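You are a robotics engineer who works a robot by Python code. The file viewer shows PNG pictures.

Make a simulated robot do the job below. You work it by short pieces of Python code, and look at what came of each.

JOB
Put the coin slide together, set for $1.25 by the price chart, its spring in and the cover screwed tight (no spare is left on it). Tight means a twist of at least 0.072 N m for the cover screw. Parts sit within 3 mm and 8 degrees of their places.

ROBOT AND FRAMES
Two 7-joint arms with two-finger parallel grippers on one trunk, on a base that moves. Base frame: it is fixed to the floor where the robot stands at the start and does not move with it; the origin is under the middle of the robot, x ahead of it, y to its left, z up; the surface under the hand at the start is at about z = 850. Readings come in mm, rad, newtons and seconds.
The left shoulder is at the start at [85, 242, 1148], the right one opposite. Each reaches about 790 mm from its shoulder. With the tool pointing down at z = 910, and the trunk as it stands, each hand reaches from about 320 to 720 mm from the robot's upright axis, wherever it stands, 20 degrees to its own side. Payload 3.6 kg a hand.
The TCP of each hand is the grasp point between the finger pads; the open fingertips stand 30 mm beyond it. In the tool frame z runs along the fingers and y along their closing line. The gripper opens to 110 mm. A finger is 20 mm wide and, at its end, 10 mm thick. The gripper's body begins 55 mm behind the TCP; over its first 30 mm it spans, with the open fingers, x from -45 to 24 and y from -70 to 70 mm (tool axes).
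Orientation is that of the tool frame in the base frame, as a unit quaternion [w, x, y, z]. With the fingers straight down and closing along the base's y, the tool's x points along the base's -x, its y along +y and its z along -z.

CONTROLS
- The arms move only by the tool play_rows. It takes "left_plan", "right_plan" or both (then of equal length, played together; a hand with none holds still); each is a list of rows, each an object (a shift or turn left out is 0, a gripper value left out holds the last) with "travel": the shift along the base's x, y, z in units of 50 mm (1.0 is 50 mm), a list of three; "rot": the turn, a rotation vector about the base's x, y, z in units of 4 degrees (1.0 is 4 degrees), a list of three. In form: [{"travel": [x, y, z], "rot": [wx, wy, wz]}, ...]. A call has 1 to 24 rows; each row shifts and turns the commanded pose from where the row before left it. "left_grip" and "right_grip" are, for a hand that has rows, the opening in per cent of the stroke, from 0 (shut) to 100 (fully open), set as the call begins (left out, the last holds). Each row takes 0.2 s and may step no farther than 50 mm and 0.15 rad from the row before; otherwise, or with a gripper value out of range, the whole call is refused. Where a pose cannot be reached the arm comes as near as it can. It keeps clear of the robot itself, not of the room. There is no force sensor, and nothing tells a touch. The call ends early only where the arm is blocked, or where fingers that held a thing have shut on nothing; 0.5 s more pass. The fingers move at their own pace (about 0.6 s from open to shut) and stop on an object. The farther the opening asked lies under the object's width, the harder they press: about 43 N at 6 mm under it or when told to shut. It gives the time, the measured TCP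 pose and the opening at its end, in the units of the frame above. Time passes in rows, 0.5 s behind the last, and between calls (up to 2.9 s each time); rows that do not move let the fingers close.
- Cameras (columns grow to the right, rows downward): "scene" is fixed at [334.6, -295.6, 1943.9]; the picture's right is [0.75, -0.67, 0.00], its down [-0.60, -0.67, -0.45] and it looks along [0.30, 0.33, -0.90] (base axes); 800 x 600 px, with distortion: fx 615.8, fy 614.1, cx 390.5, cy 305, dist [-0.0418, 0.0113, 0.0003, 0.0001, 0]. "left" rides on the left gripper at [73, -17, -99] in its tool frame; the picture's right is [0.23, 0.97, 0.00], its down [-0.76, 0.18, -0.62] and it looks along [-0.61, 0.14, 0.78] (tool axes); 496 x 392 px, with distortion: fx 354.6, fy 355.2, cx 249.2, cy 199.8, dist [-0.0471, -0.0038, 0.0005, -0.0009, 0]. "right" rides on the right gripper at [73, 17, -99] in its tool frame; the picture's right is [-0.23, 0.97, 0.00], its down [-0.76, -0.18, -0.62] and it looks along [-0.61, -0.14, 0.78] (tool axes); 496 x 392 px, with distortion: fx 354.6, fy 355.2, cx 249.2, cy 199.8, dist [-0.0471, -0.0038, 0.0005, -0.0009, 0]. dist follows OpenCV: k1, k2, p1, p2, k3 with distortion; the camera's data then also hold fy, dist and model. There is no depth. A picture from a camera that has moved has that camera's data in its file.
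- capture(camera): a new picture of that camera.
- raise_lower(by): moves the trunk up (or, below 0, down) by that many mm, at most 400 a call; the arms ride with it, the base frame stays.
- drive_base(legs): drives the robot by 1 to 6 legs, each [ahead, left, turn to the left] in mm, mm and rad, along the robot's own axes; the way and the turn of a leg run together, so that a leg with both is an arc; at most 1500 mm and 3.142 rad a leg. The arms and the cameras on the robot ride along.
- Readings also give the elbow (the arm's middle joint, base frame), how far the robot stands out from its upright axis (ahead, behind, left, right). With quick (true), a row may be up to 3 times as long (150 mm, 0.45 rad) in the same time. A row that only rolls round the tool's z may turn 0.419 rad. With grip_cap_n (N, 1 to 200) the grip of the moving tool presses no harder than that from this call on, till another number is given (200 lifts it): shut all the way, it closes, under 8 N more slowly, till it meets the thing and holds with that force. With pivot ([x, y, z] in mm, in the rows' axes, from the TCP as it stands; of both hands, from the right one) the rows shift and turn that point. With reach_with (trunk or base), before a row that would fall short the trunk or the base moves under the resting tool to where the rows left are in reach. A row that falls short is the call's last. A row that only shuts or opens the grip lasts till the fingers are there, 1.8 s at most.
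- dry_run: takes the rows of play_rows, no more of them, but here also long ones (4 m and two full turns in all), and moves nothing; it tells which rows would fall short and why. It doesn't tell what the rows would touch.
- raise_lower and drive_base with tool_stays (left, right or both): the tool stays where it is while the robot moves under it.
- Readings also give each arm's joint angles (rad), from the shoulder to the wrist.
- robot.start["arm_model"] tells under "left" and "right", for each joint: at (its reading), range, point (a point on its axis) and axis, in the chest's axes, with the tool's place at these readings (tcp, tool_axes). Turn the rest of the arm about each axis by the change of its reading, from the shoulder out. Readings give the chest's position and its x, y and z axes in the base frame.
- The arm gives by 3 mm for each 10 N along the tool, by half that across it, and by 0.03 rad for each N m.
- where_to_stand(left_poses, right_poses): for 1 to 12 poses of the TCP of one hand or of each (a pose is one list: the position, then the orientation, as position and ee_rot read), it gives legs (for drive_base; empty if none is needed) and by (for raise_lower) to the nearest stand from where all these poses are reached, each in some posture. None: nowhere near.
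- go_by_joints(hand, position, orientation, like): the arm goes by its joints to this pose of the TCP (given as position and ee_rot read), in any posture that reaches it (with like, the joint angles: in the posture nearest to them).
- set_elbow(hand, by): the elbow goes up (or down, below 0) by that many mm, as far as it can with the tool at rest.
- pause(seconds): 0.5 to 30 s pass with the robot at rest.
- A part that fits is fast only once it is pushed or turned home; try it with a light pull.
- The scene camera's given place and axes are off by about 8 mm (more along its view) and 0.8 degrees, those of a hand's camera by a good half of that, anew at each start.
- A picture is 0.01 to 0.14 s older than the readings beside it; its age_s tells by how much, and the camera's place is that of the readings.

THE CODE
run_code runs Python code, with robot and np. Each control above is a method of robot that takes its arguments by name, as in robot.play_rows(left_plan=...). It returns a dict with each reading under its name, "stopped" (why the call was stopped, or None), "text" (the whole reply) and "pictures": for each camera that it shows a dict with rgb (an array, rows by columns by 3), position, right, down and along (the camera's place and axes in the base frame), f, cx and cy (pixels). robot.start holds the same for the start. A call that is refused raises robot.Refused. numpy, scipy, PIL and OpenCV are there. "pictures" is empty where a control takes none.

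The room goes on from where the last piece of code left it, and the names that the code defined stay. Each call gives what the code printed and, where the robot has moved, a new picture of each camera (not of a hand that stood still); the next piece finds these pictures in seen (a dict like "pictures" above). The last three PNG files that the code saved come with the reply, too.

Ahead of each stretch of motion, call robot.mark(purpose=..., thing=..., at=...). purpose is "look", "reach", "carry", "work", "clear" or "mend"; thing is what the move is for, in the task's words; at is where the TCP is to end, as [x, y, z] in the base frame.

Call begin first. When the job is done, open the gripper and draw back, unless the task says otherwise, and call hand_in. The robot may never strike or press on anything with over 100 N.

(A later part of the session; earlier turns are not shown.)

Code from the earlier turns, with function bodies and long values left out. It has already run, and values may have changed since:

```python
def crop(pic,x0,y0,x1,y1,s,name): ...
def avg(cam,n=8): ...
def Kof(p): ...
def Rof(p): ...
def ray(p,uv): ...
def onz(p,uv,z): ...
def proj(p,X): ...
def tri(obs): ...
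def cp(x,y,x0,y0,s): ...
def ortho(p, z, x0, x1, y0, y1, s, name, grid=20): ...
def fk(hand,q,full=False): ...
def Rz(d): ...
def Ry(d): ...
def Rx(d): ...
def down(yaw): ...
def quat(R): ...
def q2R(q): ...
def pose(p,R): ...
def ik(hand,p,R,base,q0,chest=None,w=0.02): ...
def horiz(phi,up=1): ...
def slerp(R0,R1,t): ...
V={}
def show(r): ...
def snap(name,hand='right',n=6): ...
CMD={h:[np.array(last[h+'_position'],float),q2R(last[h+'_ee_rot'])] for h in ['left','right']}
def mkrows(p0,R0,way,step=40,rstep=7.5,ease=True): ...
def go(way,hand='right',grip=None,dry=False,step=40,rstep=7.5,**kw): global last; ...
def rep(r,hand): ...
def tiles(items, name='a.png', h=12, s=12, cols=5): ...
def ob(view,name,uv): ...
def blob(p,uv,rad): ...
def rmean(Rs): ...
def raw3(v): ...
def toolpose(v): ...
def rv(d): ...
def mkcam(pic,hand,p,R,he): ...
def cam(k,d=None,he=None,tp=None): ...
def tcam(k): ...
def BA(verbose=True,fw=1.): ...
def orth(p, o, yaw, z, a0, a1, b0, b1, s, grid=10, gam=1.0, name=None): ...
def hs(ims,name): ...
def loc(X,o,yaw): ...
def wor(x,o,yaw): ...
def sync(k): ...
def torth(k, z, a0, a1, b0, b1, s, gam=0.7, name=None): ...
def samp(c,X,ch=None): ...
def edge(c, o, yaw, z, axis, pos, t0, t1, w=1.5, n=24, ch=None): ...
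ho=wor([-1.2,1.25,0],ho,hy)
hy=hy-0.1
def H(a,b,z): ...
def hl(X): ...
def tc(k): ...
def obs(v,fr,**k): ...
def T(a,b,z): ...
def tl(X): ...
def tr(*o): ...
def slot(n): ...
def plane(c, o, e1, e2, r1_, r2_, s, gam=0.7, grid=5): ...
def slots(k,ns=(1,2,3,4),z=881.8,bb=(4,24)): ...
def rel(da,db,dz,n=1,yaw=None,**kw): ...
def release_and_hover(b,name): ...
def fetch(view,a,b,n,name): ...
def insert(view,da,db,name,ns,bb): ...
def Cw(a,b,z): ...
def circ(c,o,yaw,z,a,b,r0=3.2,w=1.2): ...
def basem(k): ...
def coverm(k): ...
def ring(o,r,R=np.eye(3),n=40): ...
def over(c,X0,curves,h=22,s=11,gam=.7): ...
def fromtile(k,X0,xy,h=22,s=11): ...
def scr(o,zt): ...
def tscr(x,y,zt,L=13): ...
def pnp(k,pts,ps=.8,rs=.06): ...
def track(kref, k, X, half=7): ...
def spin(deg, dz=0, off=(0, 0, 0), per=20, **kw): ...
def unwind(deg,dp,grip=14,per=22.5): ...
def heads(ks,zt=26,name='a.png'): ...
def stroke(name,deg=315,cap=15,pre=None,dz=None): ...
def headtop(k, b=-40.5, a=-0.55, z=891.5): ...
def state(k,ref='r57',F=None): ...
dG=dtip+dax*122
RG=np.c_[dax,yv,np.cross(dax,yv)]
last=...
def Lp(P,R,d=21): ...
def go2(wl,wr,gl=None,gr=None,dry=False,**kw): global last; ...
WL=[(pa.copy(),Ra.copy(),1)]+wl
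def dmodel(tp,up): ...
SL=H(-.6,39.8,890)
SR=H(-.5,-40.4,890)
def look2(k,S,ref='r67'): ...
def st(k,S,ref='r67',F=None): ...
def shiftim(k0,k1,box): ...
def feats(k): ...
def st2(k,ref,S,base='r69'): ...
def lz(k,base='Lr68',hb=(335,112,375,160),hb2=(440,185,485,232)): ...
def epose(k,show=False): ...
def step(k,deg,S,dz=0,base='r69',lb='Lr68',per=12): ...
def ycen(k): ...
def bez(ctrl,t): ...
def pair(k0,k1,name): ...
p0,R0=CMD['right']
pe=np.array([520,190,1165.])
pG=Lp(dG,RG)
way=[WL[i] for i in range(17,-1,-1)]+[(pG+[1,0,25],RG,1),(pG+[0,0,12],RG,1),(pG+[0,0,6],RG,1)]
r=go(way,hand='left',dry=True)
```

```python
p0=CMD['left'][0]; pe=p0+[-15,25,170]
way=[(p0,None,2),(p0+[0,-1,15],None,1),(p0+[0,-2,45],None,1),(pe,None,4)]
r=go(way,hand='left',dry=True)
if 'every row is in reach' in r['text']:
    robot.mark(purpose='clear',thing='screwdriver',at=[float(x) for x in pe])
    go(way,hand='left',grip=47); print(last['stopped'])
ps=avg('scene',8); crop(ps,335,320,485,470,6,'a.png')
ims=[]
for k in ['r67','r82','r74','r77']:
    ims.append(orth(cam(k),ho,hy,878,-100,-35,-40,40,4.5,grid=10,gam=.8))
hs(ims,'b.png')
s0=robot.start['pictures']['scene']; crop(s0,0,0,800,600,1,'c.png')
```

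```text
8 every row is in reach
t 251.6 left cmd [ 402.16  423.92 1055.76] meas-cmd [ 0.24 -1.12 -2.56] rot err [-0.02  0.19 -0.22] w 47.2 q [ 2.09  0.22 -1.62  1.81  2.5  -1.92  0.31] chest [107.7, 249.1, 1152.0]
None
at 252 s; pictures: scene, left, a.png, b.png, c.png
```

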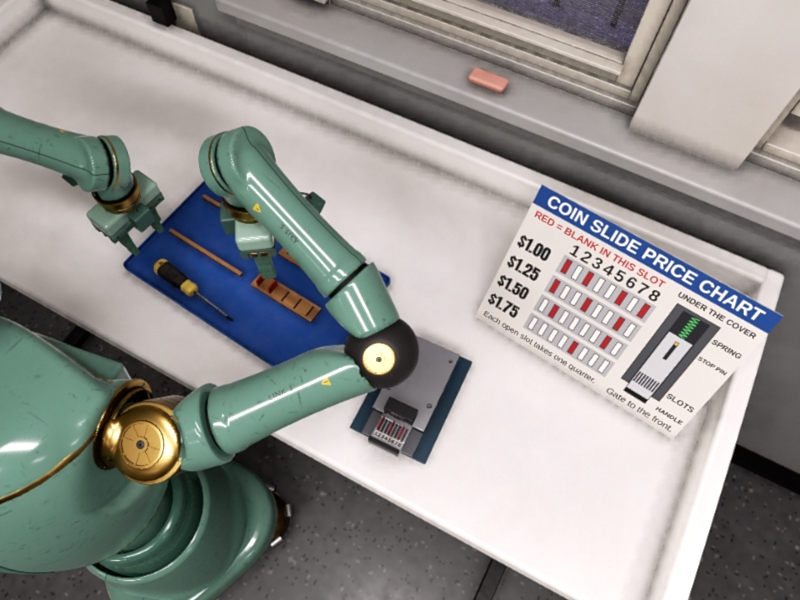

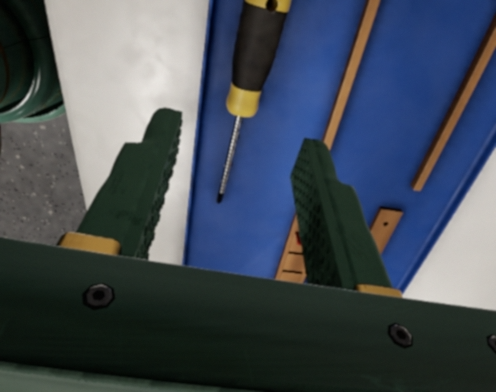

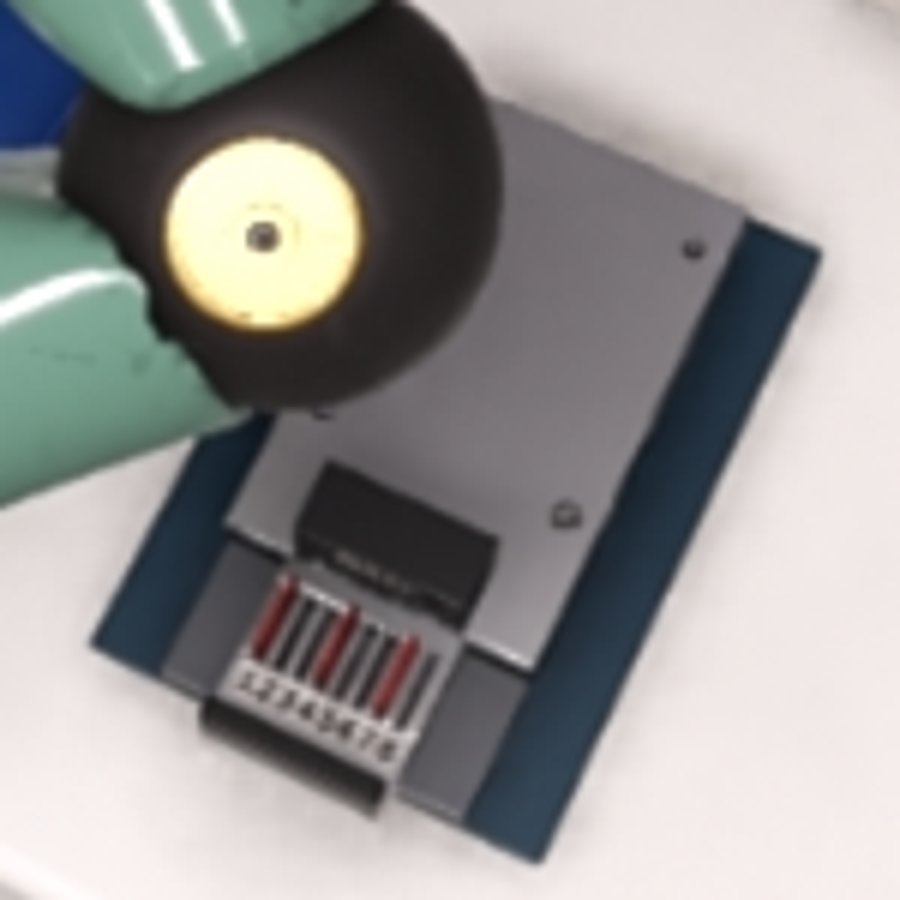

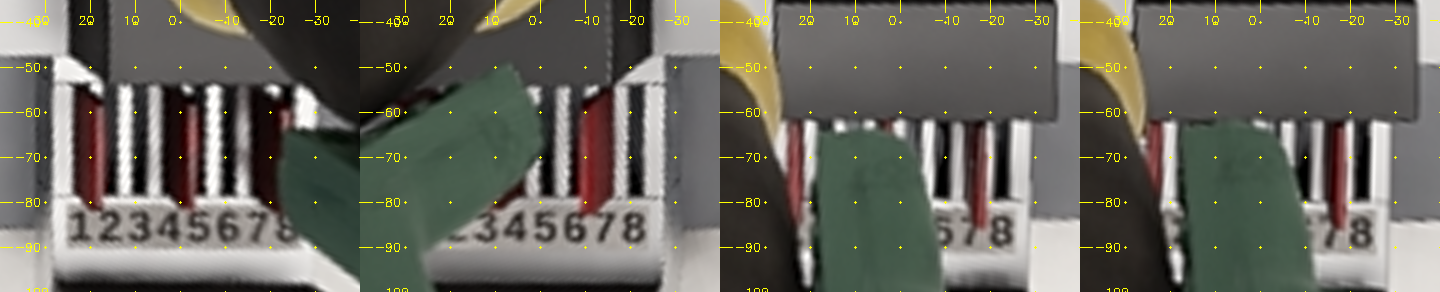

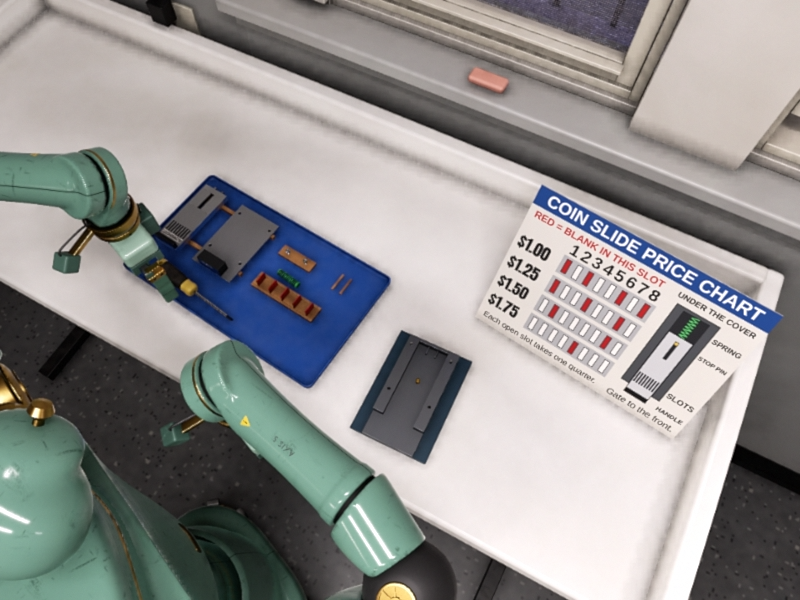

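```python
hs([orth(cam(k),SL,0,889,-8,8,-8,8,15,grid=0) for k in ['r67','r78','r79']]+[orth(cam('r77'),SR,0,889,-8,8,-8,8,15,grid=0)],'a.png')
V['S0']=dict(pic=dict(rgb=np.asarray(s0['rgb'],float))); V['S1']=dict(pic=ps)
for nm,b in [('base FL',(343,418,361,437)),('base FR',(419,452,437,470)),('base BR',(464,352,480,372)),('driver tip',(205,296,238,326)),('tray',(295,372,322,394)),('chart',(560,250,660,370))]: print(nm,shiftim('S0','S1',b))
crop(ps,470,220,680,400,5,'b.png')
```

```text
base FL [-0.03 -0.18  0.99]
base FR [-0.11 -0.06  1.  ]
base BR [-0.23 -0.06  0.99]
driver tip [-0.29 -0.06  0.92]
tray None
chart [-0. -0.  1.]
at 252 s; pictures: a.png, b.png
```

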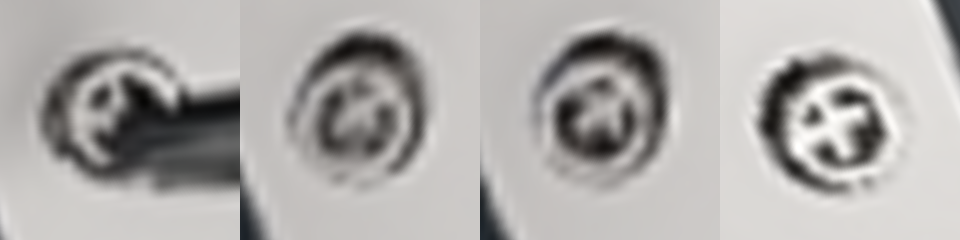

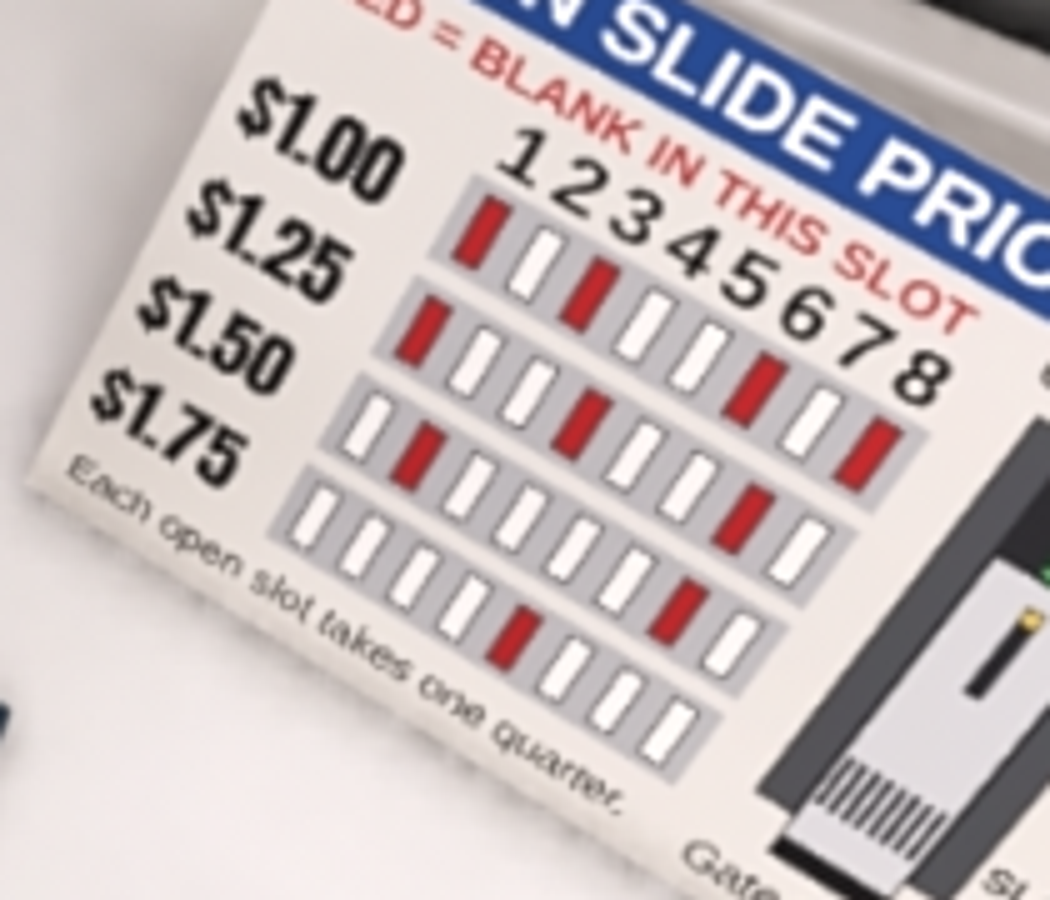

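Request:
hand_in()

```text
Handed in.
```

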